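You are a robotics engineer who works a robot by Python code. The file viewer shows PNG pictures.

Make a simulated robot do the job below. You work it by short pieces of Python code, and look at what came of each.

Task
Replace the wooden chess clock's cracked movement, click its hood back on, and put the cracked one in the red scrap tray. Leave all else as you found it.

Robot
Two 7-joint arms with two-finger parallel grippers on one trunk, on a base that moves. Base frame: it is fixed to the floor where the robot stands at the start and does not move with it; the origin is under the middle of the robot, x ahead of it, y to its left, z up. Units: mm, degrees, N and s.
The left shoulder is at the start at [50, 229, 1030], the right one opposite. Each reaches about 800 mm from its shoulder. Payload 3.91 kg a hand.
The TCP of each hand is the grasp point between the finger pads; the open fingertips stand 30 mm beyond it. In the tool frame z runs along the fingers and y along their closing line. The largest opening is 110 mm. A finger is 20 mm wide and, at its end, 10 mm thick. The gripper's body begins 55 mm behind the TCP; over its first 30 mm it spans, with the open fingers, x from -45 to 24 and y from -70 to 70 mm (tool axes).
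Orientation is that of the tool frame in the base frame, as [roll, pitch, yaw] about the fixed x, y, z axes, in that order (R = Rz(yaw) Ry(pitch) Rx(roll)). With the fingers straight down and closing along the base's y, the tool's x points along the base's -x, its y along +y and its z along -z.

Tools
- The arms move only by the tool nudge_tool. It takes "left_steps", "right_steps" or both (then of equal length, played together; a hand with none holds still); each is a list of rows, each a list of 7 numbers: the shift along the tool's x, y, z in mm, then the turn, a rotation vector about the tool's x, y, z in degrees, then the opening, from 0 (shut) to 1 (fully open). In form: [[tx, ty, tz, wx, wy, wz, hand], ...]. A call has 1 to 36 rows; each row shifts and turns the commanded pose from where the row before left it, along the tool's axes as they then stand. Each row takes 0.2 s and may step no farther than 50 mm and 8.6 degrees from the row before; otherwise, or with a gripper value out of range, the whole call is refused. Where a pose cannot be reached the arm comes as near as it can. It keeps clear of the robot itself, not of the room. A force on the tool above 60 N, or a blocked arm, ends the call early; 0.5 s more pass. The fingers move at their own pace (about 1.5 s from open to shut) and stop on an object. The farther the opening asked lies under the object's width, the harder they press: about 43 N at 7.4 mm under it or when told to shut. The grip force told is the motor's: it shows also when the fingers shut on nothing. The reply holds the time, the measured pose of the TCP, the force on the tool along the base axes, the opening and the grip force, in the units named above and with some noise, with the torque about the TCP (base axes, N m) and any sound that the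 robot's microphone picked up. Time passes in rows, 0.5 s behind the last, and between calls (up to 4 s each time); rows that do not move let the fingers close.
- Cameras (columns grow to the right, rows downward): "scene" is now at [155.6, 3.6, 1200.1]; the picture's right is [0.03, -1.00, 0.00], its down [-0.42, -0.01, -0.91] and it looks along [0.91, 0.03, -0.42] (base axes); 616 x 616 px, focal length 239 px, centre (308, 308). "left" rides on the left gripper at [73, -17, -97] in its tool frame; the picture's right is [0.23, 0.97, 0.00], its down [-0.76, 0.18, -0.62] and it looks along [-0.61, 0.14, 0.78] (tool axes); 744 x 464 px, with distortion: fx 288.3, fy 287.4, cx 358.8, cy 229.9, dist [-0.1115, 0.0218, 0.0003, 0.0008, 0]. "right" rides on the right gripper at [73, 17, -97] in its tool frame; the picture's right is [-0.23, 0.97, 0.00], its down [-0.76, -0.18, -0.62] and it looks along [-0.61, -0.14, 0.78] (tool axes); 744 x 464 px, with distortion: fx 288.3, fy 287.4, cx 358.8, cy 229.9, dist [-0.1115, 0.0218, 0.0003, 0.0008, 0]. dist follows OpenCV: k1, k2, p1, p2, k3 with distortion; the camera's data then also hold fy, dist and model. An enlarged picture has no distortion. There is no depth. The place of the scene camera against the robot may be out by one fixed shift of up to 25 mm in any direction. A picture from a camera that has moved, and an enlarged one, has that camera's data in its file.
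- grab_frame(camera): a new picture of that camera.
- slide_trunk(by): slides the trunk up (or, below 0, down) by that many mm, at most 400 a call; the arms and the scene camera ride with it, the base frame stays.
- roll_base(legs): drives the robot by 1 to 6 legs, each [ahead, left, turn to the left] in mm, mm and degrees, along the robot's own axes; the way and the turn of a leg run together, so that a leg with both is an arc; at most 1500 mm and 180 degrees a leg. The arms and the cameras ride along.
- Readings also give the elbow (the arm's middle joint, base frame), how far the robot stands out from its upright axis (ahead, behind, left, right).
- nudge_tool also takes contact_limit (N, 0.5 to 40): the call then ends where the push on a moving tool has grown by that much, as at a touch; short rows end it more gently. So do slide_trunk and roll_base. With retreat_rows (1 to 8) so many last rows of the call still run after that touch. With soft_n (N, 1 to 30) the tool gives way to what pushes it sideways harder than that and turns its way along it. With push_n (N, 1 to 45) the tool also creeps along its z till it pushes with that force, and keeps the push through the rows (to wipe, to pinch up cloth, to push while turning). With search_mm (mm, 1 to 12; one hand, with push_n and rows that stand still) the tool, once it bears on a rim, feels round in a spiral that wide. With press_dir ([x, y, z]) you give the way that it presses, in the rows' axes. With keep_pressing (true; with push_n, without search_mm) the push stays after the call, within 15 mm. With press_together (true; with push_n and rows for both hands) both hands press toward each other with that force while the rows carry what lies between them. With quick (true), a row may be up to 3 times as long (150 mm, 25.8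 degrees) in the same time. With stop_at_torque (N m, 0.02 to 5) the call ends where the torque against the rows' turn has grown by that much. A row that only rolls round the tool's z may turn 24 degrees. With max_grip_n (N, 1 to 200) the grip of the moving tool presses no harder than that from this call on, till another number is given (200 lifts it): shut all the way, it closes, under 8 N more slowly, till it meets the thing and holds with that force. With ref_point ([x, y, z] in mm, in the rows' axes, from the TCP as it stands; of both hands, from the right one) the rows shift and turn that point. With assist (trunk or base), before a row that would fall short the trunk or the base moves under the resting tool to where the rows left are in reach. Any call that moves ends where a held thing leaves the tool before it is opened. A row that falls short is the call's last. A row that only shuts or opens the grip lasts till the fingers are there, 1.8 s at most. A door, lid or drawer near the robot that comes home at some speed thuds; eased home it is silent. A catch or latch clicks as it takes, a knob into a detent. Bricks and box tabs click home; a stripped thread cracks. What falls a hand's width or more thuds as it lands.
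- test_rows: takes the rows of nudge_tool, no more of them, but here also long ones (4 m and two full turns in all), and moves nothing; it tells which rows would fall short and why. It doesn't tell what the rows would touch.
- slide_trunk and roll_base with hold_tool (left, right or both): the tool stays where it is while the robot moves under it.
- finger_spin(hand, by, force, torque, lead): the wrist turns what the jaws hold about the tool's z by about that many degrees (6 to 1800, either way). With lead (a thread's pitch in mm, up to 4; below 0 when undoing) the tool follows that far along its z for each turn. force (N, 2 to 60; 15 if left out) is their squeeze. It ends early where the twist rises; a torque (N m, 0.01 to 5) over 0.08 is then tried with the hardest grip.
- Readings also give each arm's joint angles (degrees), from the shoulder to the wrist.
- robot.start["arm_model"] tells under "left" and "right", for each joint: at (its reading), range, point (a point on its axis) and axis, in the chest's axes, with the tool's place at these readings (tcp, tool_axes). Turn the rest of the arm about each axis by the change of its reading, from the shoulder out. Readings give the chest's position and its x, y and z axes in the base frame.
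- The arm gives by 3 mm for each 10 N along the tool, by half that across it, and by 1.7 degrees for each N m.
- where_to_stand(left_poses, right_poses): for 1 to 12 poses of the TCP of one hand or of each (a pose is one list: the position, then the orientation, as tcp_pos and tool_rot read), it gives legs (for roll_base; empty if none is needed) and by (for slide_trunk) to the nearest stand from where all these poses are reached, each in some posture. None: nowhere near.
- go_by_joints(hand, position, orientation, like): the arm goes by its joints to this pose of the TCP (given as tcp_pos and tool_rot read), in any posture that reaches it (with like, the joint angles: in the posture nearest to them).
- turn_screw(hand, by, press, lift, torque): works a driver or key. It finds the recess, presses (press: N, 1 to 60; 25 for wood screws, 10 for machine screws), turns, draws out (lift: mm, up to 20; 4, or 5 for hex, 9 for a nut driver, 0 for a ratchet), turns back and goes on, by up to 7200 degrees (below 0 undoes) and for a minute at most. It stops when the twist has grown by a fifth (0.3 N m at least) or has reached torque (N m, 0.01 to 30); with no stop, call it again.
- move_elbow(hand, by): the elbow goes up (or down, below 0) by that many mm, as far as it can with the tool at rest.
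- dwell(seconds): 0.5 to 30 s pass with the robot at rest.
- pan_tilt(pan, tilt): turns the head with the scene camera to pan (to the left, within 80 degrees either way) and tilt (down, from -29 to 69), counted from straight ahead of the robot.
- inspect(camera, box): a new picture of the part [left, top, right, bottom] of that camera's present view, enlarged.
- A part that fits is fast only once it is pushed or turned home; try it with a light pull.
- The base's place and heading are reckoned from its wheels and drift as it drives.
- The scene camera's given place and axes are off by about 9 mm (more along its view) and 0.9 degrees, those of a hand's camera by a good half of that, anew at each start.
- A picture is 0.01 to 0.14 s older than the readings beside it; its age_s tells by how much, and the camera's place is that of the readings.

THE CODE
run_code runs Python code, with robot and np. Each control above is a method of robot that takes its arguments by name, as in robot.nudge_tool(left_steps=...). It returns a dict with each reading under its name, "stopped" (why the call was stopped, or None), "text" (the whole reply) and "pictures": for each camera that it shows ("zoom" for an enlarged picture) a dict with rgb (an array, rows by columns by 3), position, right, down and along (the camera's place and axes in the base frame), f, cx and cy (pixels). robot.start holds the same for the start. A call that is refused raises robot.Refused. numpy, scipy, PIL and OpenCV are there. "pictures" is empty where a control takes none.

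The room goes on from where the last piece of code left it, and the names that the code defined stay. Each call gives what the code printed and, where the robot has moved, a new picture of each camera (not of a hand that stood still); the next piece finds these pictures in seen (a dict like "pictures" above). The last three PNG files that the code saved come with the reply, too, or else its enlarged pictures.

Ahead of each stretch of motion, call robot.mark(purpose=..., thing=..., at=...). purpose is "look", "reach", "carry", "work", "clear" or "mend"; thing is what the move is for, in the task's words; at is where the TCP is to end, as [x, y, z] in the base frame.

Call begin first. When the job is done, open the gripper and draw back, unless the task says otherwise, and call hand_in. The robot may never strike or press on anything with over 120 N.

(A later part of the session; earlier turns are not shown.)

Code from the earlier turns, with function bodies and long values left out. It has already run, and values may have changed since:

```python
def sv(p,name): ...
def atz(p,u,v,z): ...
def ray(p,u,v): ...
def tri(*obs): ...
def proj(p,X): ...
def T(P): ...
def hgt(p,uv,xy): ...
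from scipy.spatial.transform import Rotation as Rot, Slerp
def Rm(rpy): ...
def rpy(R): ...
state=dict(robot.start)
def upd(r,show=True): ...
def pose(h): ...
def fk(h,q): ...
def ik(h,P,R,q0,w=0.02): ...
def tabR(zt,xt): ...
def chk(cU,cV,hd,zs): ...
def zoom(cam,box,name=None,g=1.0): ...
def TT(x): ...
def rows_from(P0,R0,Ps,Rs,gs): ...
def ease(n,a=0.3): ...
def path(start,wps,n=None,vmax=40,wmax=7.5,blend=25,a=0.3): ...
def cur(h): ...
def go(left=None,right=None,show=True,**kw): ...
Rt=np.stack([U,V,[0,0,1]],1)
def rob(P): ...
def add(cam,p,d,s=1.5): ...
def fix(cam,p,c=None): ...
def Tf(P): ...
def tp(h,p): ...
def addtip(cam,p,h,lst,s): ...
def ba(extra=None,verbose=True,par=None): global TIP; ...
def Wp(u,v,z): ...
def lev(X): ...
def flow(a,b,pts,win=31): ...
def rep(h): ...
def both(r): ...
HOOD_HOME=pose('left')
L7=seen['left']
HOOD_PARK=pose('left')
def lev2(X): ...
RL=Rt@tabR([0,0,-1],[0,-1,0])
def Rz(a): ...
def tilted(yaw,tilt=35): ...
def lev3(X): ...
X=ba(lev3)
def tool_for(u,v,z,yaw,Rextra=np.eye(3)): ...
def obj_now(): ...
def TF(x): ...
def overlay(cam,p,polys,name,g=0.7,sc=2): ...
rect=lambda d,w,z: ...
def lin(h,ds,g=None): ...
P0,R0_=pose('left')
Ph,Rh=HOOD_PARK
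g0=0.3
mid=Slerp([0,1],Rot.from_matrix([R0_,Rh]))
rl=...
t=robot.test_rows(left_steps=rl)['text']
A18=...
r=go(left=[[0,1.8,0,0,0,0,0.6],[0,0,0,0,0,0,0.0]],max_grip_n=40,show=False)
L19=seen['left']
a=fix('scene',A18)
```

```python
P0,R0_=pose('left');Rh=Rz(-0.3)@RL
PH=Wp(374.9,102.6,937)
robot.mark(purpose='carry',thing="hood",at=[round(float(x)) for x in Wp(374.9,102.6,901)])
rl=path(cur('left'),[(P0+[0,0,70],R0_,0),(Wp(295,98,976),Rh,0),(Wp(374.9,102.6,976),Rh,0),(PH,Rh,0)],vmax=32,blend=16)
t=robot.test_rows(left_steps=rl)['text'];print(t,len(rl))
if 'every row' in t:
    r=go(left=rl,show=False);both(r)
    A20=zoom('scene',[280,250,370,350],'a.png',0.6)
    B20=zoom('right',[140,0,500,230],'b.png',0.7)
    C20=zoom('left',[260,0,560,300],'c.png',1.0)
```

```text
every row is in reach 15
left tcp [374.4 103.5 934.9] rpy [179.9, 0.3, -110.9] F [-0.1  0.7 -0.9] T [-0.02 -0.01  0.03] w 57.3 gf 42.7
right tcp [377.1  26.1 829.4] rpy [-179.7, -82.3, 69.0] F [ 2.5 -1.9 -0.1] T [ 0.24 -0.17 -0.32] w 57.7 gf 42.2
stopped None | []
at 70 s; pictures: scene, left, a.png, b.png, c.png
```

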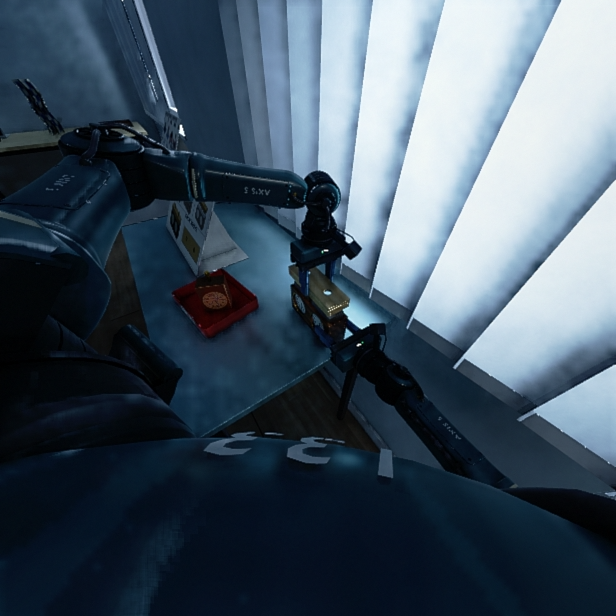

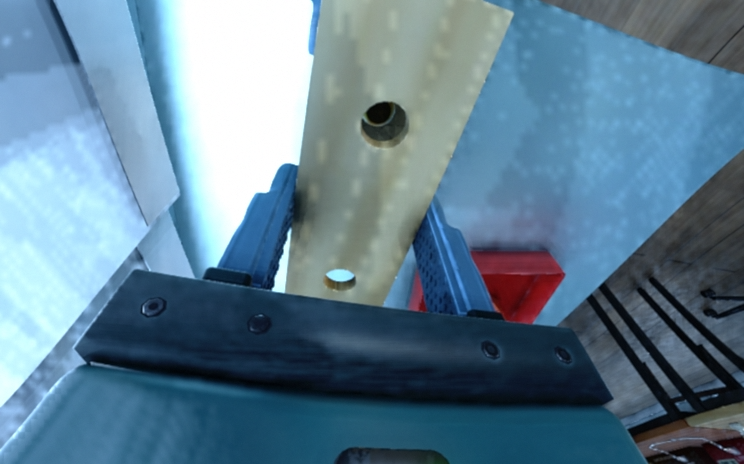

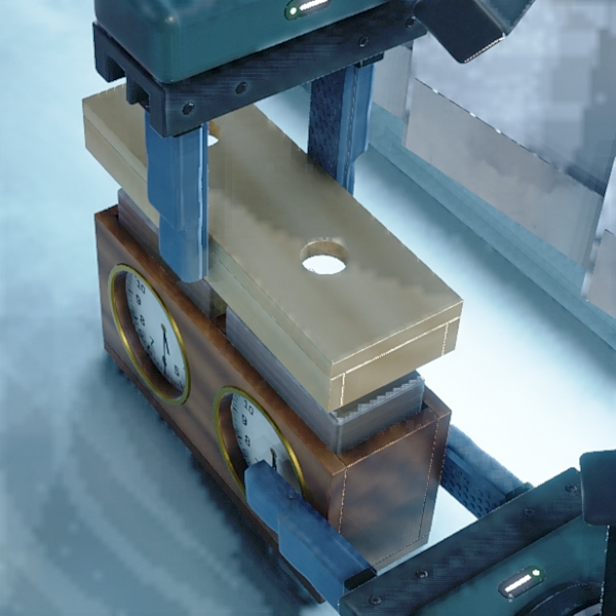

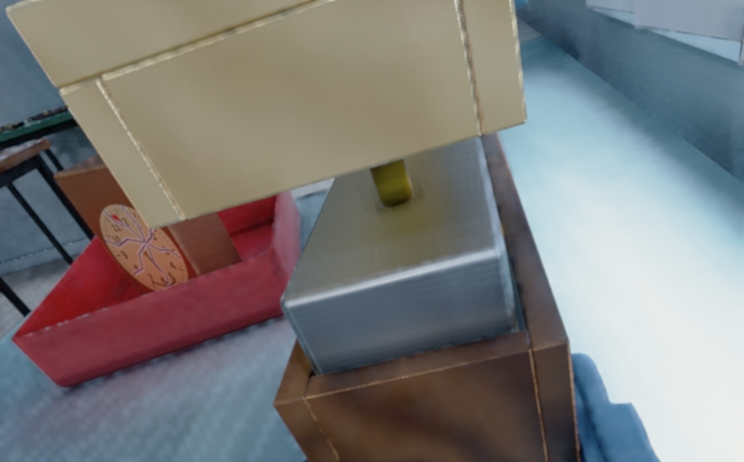

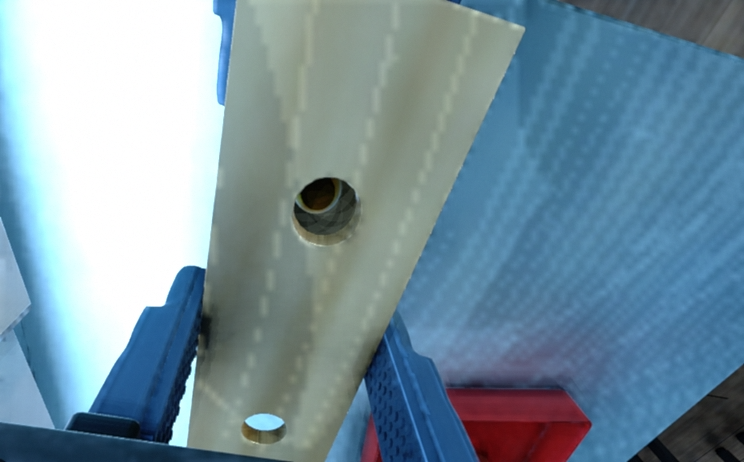

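```python
a=fix('scene',A20);b=fix('right',B20);c=fix('left',C20)
print('hood skirt FR',TF(tri((a,330,410),(b,150,229))),'BR',TF(tri((a,455,348),(b,526,123))))
print('rim FR',TF(tri((a,331,474),(b,274,404))),'BR',TF(tri((a,451,411),(b,569,343))))
zt=926.6
print('scene hood top FR,BR,FL',[Tf(atz(a,*uv,zt)).round(1) for uv in((332,363),(463,299),(83,99))])
print('scene rim FR,BR,FL',[Tf(atz(a,*uv,868)).round(1) for uv in((331,474),(451,411),(95,214))])
print('left: hole R',Tf(atz(c,326.5,212,zt)).round(1),'hole L',Tf(atz(c,264,429,zt)).round(1),'knob',Tf(atz(c,318,194,915)).round(1),'FR',Tf(atz(c,525,29,zt)).round(1))
C20b=zoom('left',[345,90,425,160],'a.png',0.6)
```

```text
hood skirt FR (array([344.9,  16.9, 901.2]), [0.7, 0.7]) BR (array([402.1,  16.6, 901. ]), [0.3, 0.3])
rim FR (array([347.2,  15.5, 866.1]), [0.1, 0.1]) BR (array([405. ,  15.5, 865.5]), [0.1, 0.1])
scene hood top FR,BR,FL [array([344.1,  17.1, 926.6]), array([402. ,  16.6, 926.6]), array([348.3, 193.8, 926.6])]
scene rim FR,BR,FL [array([346.2,  14.4, 868. ]), array([403.4,  14. , 868. ]), array([347.6, 189.1, 868. ])]
left: hole R [372.9  60.2 926.6] hole L [374.5 147.5 926.6] knob [374.6  59.5 915. ] FR [343.1  16.2 926.6]
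at 70 s; pictures: a.png
```

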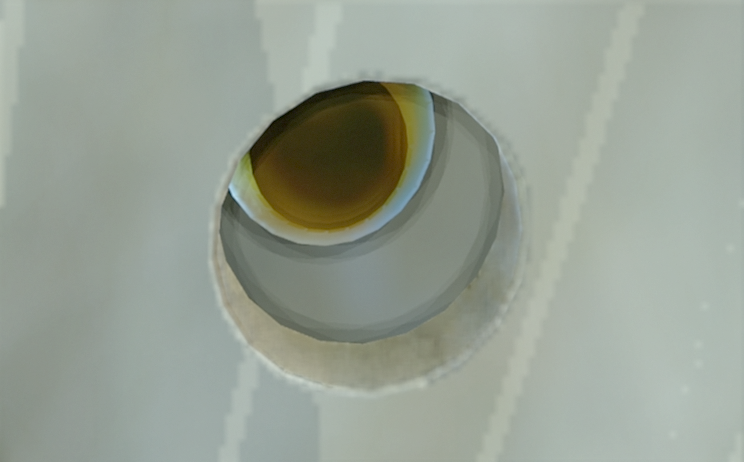

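```python
P0,R0_=pose('left');R1_=Rm([179.7,-0.1,-110.15])
d=Rt@np.array([1.0,-1.3,0])
Ps=[P0+d*0.7+[0,0,-1],P0+d+[0,0,-2]]+[P0+d+[0,0,-z] for z in(4,7,11,15,18,20,22,25,28,30)]
rl=rows_from(P0,R0_,Ps,[Slerp([0,1],Rot.from_matrix([R0_,R1_]))(0.7).as_matrix()]+[R1_]*11,[0]*12)
r=go(left=rl,contact_limit=4,show=False);both(r)
A21=zoom('scene',[280,250,370,350],'a.png',0.6)
B21=zoom('right',[140,0,500,230],'b.png',0.7)
```

```text
left tcp [375.2 102.9 907.8] rpy [-180.0, -0.2, -110.1] F [ 0.2  0.5 -1. ] T [ 0.01 -0.02  0.04] w 57.3 gf 42.4
right tcp [377.   26.1 829.3] rpy [179.6, -82.3, 69.5] F [ 2.8 -0.9  0.2] T [-0.46  0.03  0.12] w 57.7 gf 42.0
stopped None | []
at 73 s; pictures: scene, left, a.png, b.png
```

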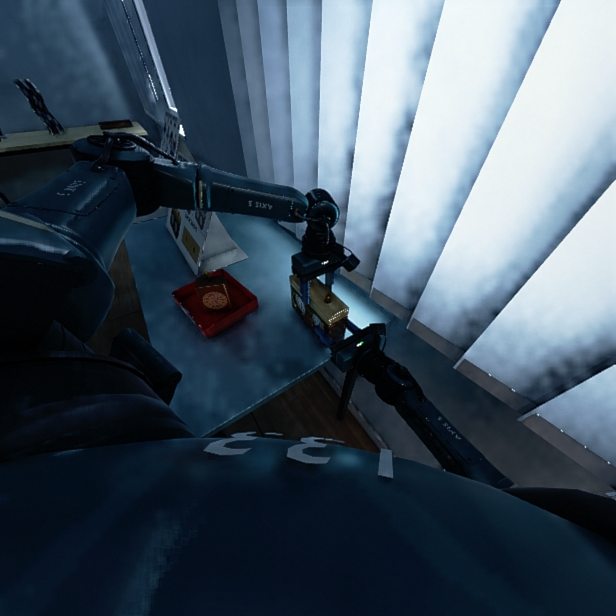

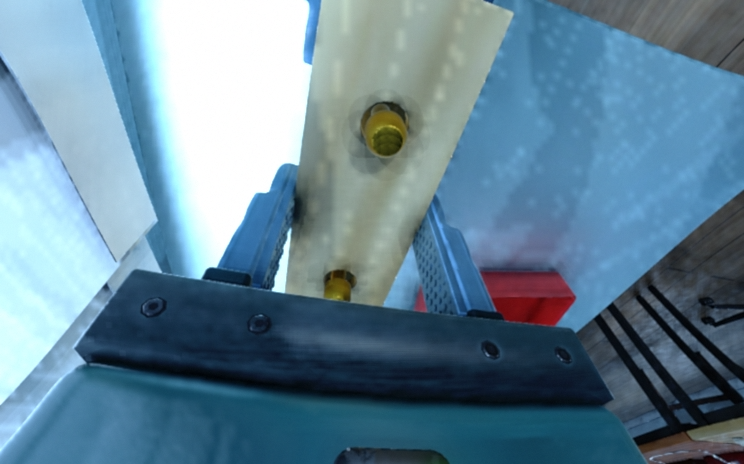

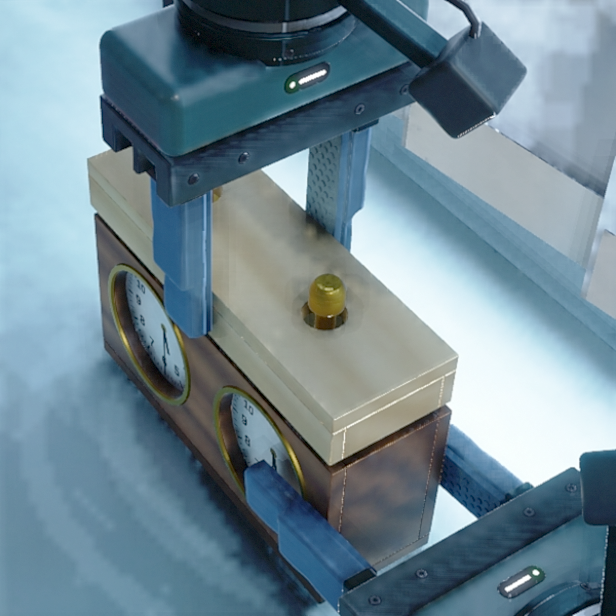

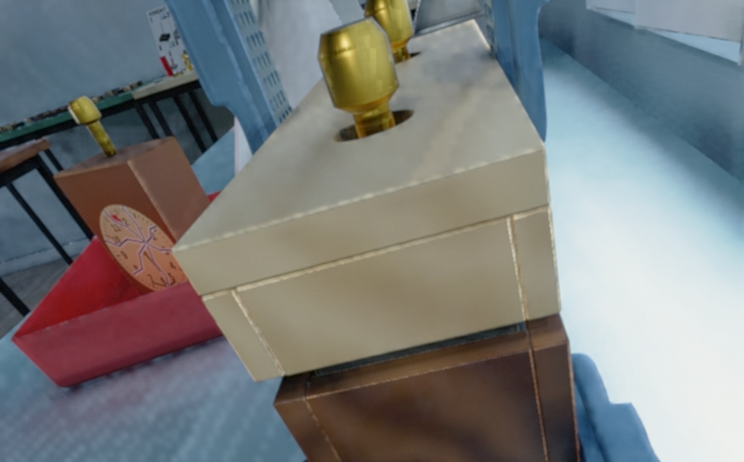

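```python
robot.mark(purpose='work',thing="hood (click it on)",at=[round(float(x)) for x in Wp(375.2,102.9,901)])
r=go(left=lin('left',[(0,0,-2)]*2+[(0,0,-1.2)]*10),contact_limit=22,show=False);both(r)
B22=zoom('right',[140,0,500,230],'b.png',0.7)
A22=zoom('scene',[280,250,370,350],'a.png',0.6)
```

```text
left tcp [376.7 102.4 903.2] rpy [179.6, -0.2, -110.0] F [0.8 1.1 2.9] T [-0.02  0.24  0.  ] w 57.3 gf 42.6
right tcp [376.7  26.2 829.3] rpy [179.6, -82.3, 69.6] F [ 0.5 -4.1  1.7] T [ 0.13 -0.06  0.17] w 57.7 gf 42.6
stopped stopped in row 12 (left hand): the force on the tool changed by as much as was asked; the commanded pose now lies on the row's line, as far along as the tool got | ['heard: snap', "stopped in row 12 (left hand): the force on the tool changed by as much as was asked; the commanded pose now lies on the row's line, as far along as the tool got"]
at 76 s; pictures: scene, left, b.png, a.png
```

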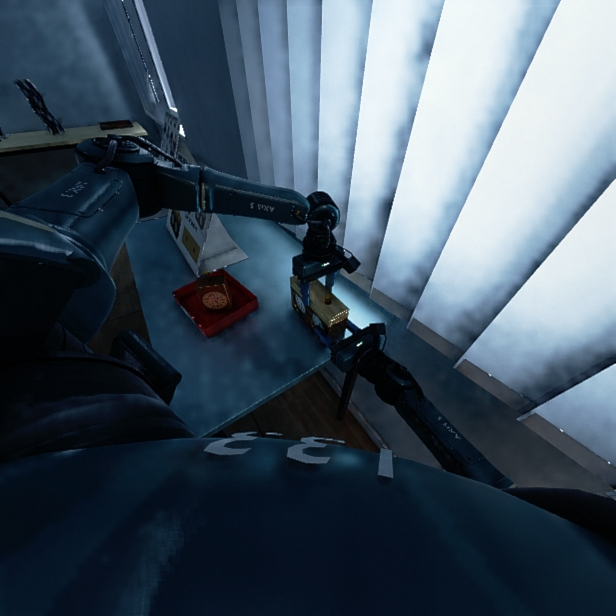

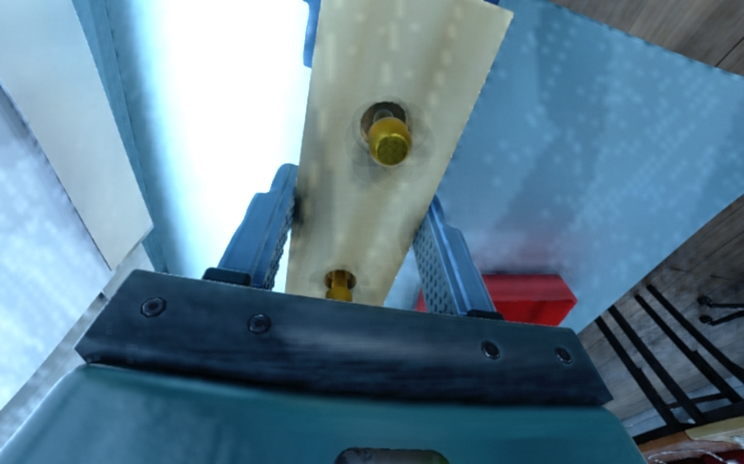

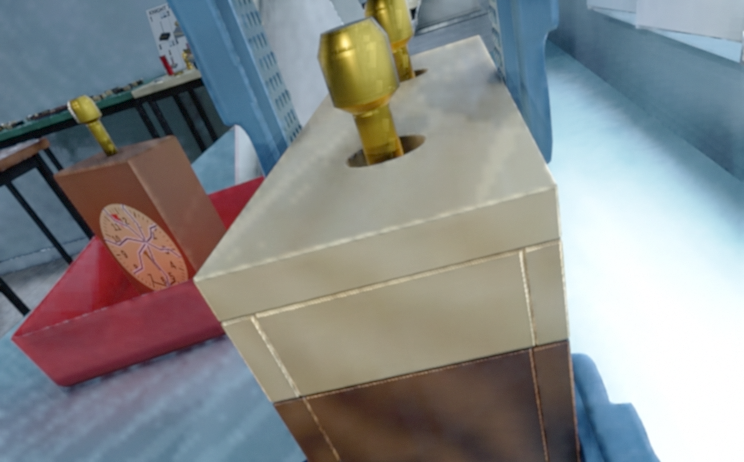

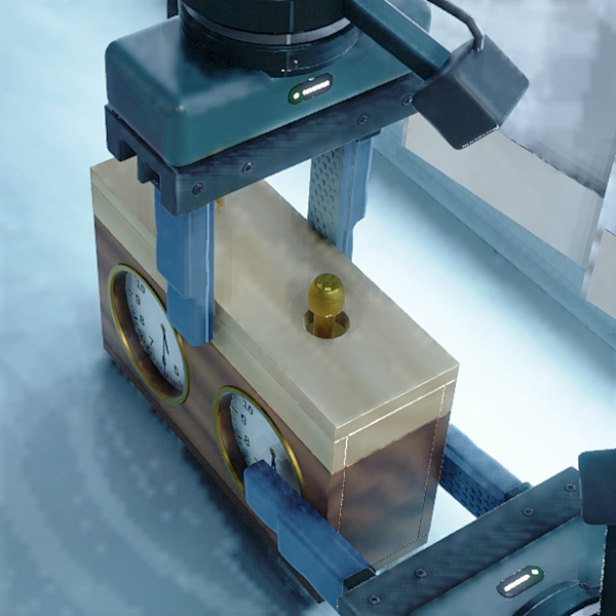

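```python
robot.mark(purpose='work',thing="hood (light pull to check)",at=[round(float(x)) for x in pose('left')[0]+[0,0,2]])
r=go(left=lin('left',[(0,0,0.7)]*3+[(0,0,0)]*2),show=False);both(r);print(state.get('left_mean force'),state.get('right_mean force'))
B23=zoom('right',[140,0,500,230],'b.png',0.7)
```

```text
left tcp [376.3 102.5 903.2] rpy [179.6, -0.2, -109.9] F [ 1.2 -0.4 -4. ] T [0.13 0.2  0.08] w 57.3 gf 42.3
right tcp [376.6  26.3 829.3] rpy [179.3, -82.2, 70.1] F [-1.2 -4.6  3.3] T [ 0.17 -0.1   0.03] w 57.7 gf 42.4
stopped None | []
[1.08, -0.28, -2.6] [-2.5, -2.81, 2.99]
at 78 s; pictures: scene, b.png
```

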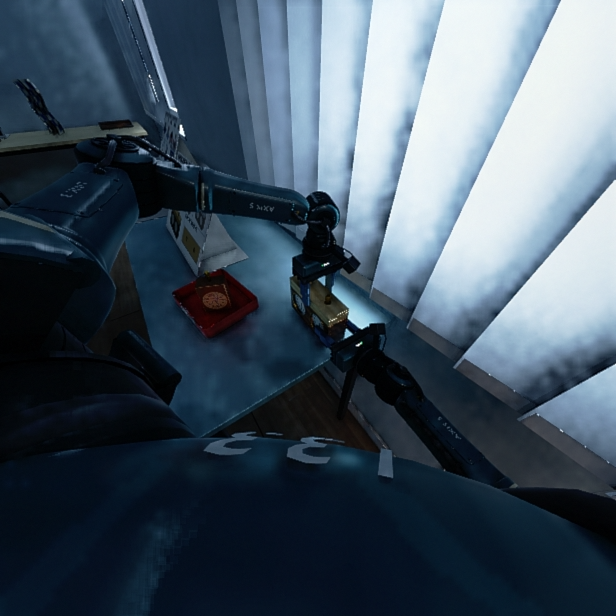

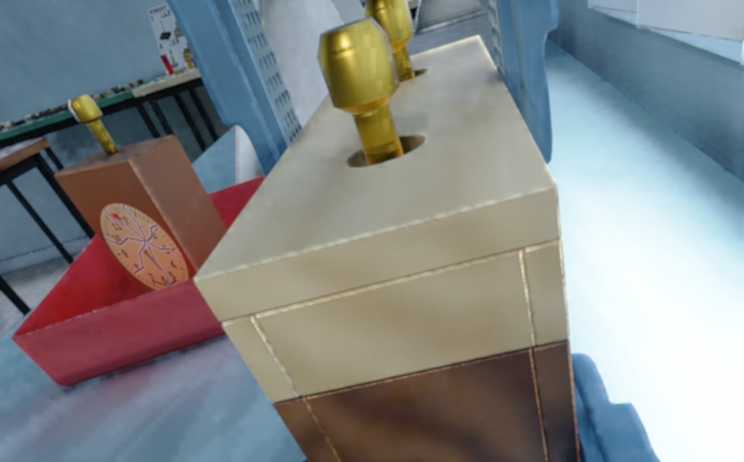

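```python
Pl,Rl=pose('left');Pr,Rr=pose('right');g0=0.72
PLe=Wp(335,100,1020);PRe=Wp(350,-100,865)
robot.mark(purpose='clear',thing="chess clock",at=[round(float(x)) for x in PLe])
hold=lambda g,n:[[0,0,0,0,0,0,g]]*n
rl=[[0,0,0.8,0,0,0,0.0]]+hold(g0,4)+path((Pl,Rl,g0),[(Pl+[0,0,65],Rl,g0),(PLe,Rl,1.0)],n=9,blend=15)
rr=hold(0.0,2)+hold(g0,3)+path((Pr,Rr,g0),[(Pr-70*Rr[:,2],Rr,g0),(PRe,Rr,1.0)],n=9,blend=15)
t=robot.test_rows(left_steps=rl,right_steps=rr)['text'];print(t)
if 'every row' in t:
    r=go(left=rl[:2],right=rr[:2],show=False) if False else None
    r=go(left=rl[:5],right=rr[:5],show=False);both(r)
    if state['left_grip_width']>70 and state['right_grip_width']>70:
        r=go(left=rl[5:],right=rr[5:],show=False);both(r);print(Tf(np.array(state['right_elbow'])))
    A24=zoom('scene',[280,260,365,350],'a.png',0.7)
    T24=zoom('scene',[150,140,290,350],'b.png',0.7)
    B24=zoom('right',[120,0,520,250],'c.png',0.8)
```

```text
every row is in reach
left tcp [376.2 102.7 903.2] rpy [-179.9, -0.5, -109.9] F [ 0.2 -1.1  0.4] T [ 0.03 -0.02  0.  ] w 79.4 gf 0.1
right tcp [376.6  25.5 828.4] rpy [-180.0, -82.2, 69.4] F [ 0.   1.1 -0.1] T [-0.01  0.03  0.01] w 79.7 gf 0.1
stopped None | []
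left tcp [ 333.1  100.8 1020.4] rpy [-179.9, -0.5, -109.9] F [ 0.  -0.6 -1. ] T [ 0.04 -0.01  0.  ] w 108.9 gf 0.1
right tcp [ 348.2 -101.7  863.3] rpy [179.9, -82.0, 69.2] F [-0.  -0.9 -0.2] T [-0.01 -0.    0.  ] w 108.9 gf 0.0
stopped None | []
[ 348.72525261 -583.81421031  942.4       ]
at 82 s; pictures: scene, right, left, a.png, b.png, c.png
```

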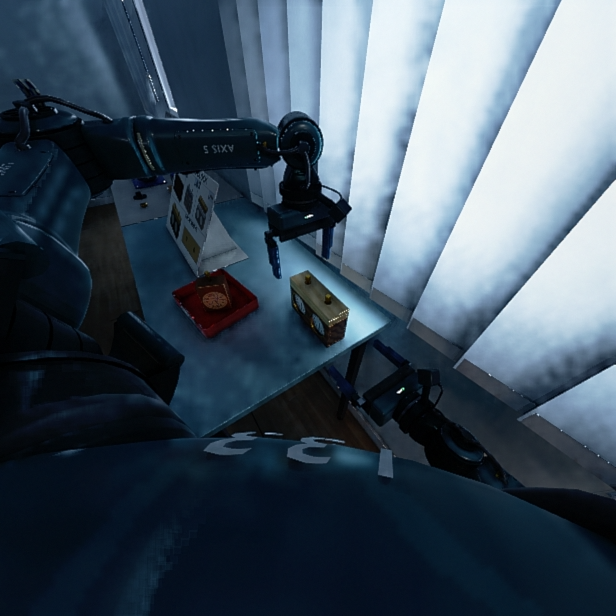

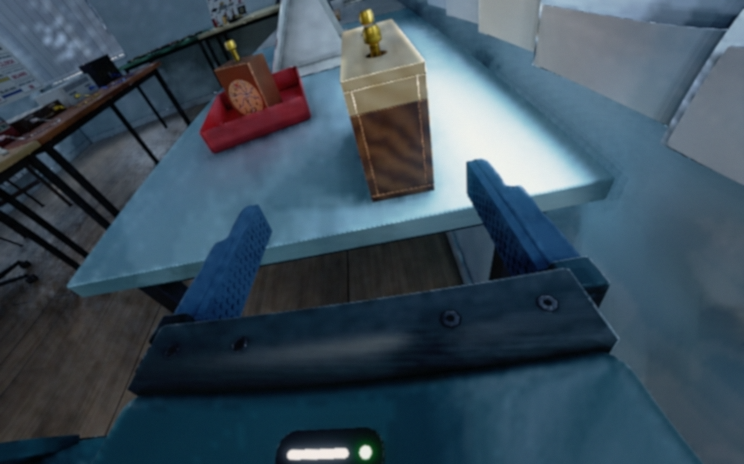

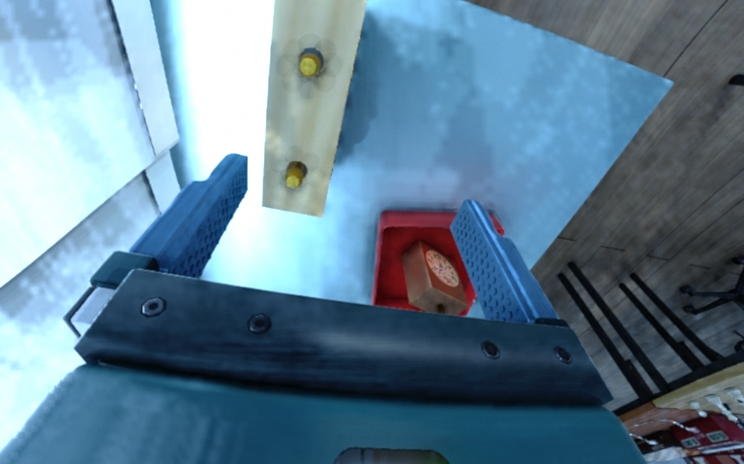

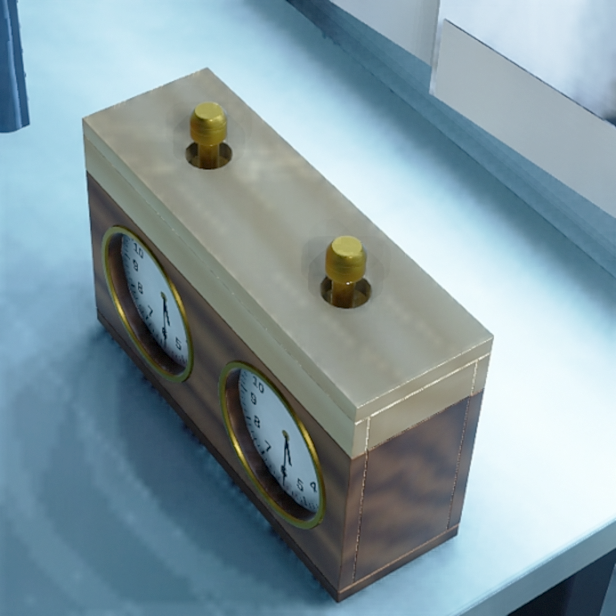

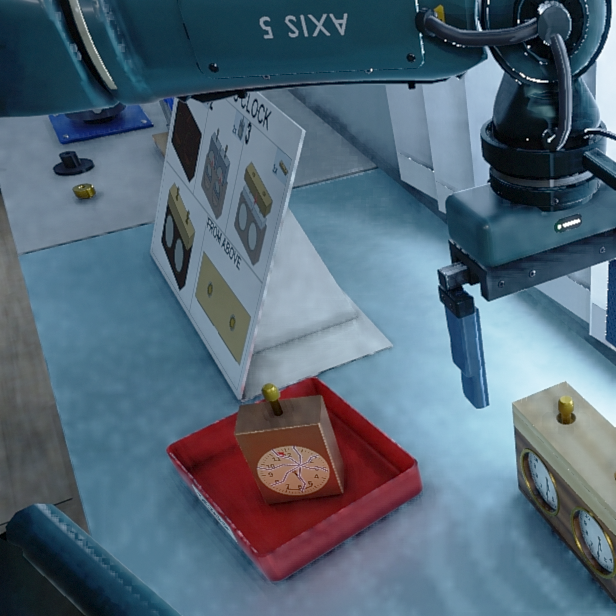

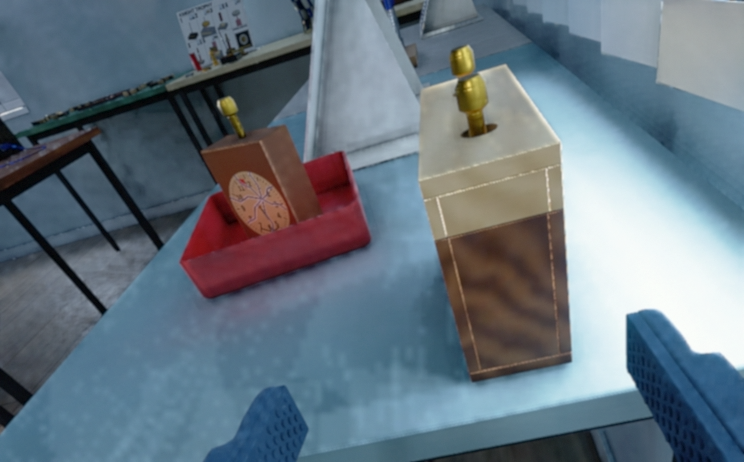

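```python
a=fix('scene',A24);b=fix('right',B24)
for n,ua,ub in(('hFR',(356,408),(418,181)),('hBR',(493,336),(560,142)),('hFL',(82,119),(421,89)),('hBL',(207,68),(506,64))):
    print(n,TF(tri((a,*ua),(b,*ub))),'at first',Tf(X[n]).round(1))
```

```text
hFR (array([346.2,  14.4, 893.9]), [0.2, 0.2]) at first [347.   15.2 893.6]
hBR (array([403.5,  14.4, 894.3]), [0.2, 0.2]) at first [404.3  16.1 893.7]
hFL (array([346.6, 189.3, 894.4]), [0.6, 0.6]) at first [345.9 190.9 893.8]
hBL (array([404.1, 189.3, 894.5]), [0.5, 0.5]) at first [403.6 191.8 893.7]
at 82 s; pictures: none, as the robot has not moved
```

Request:
hand_in()

```text
Handed in.
```

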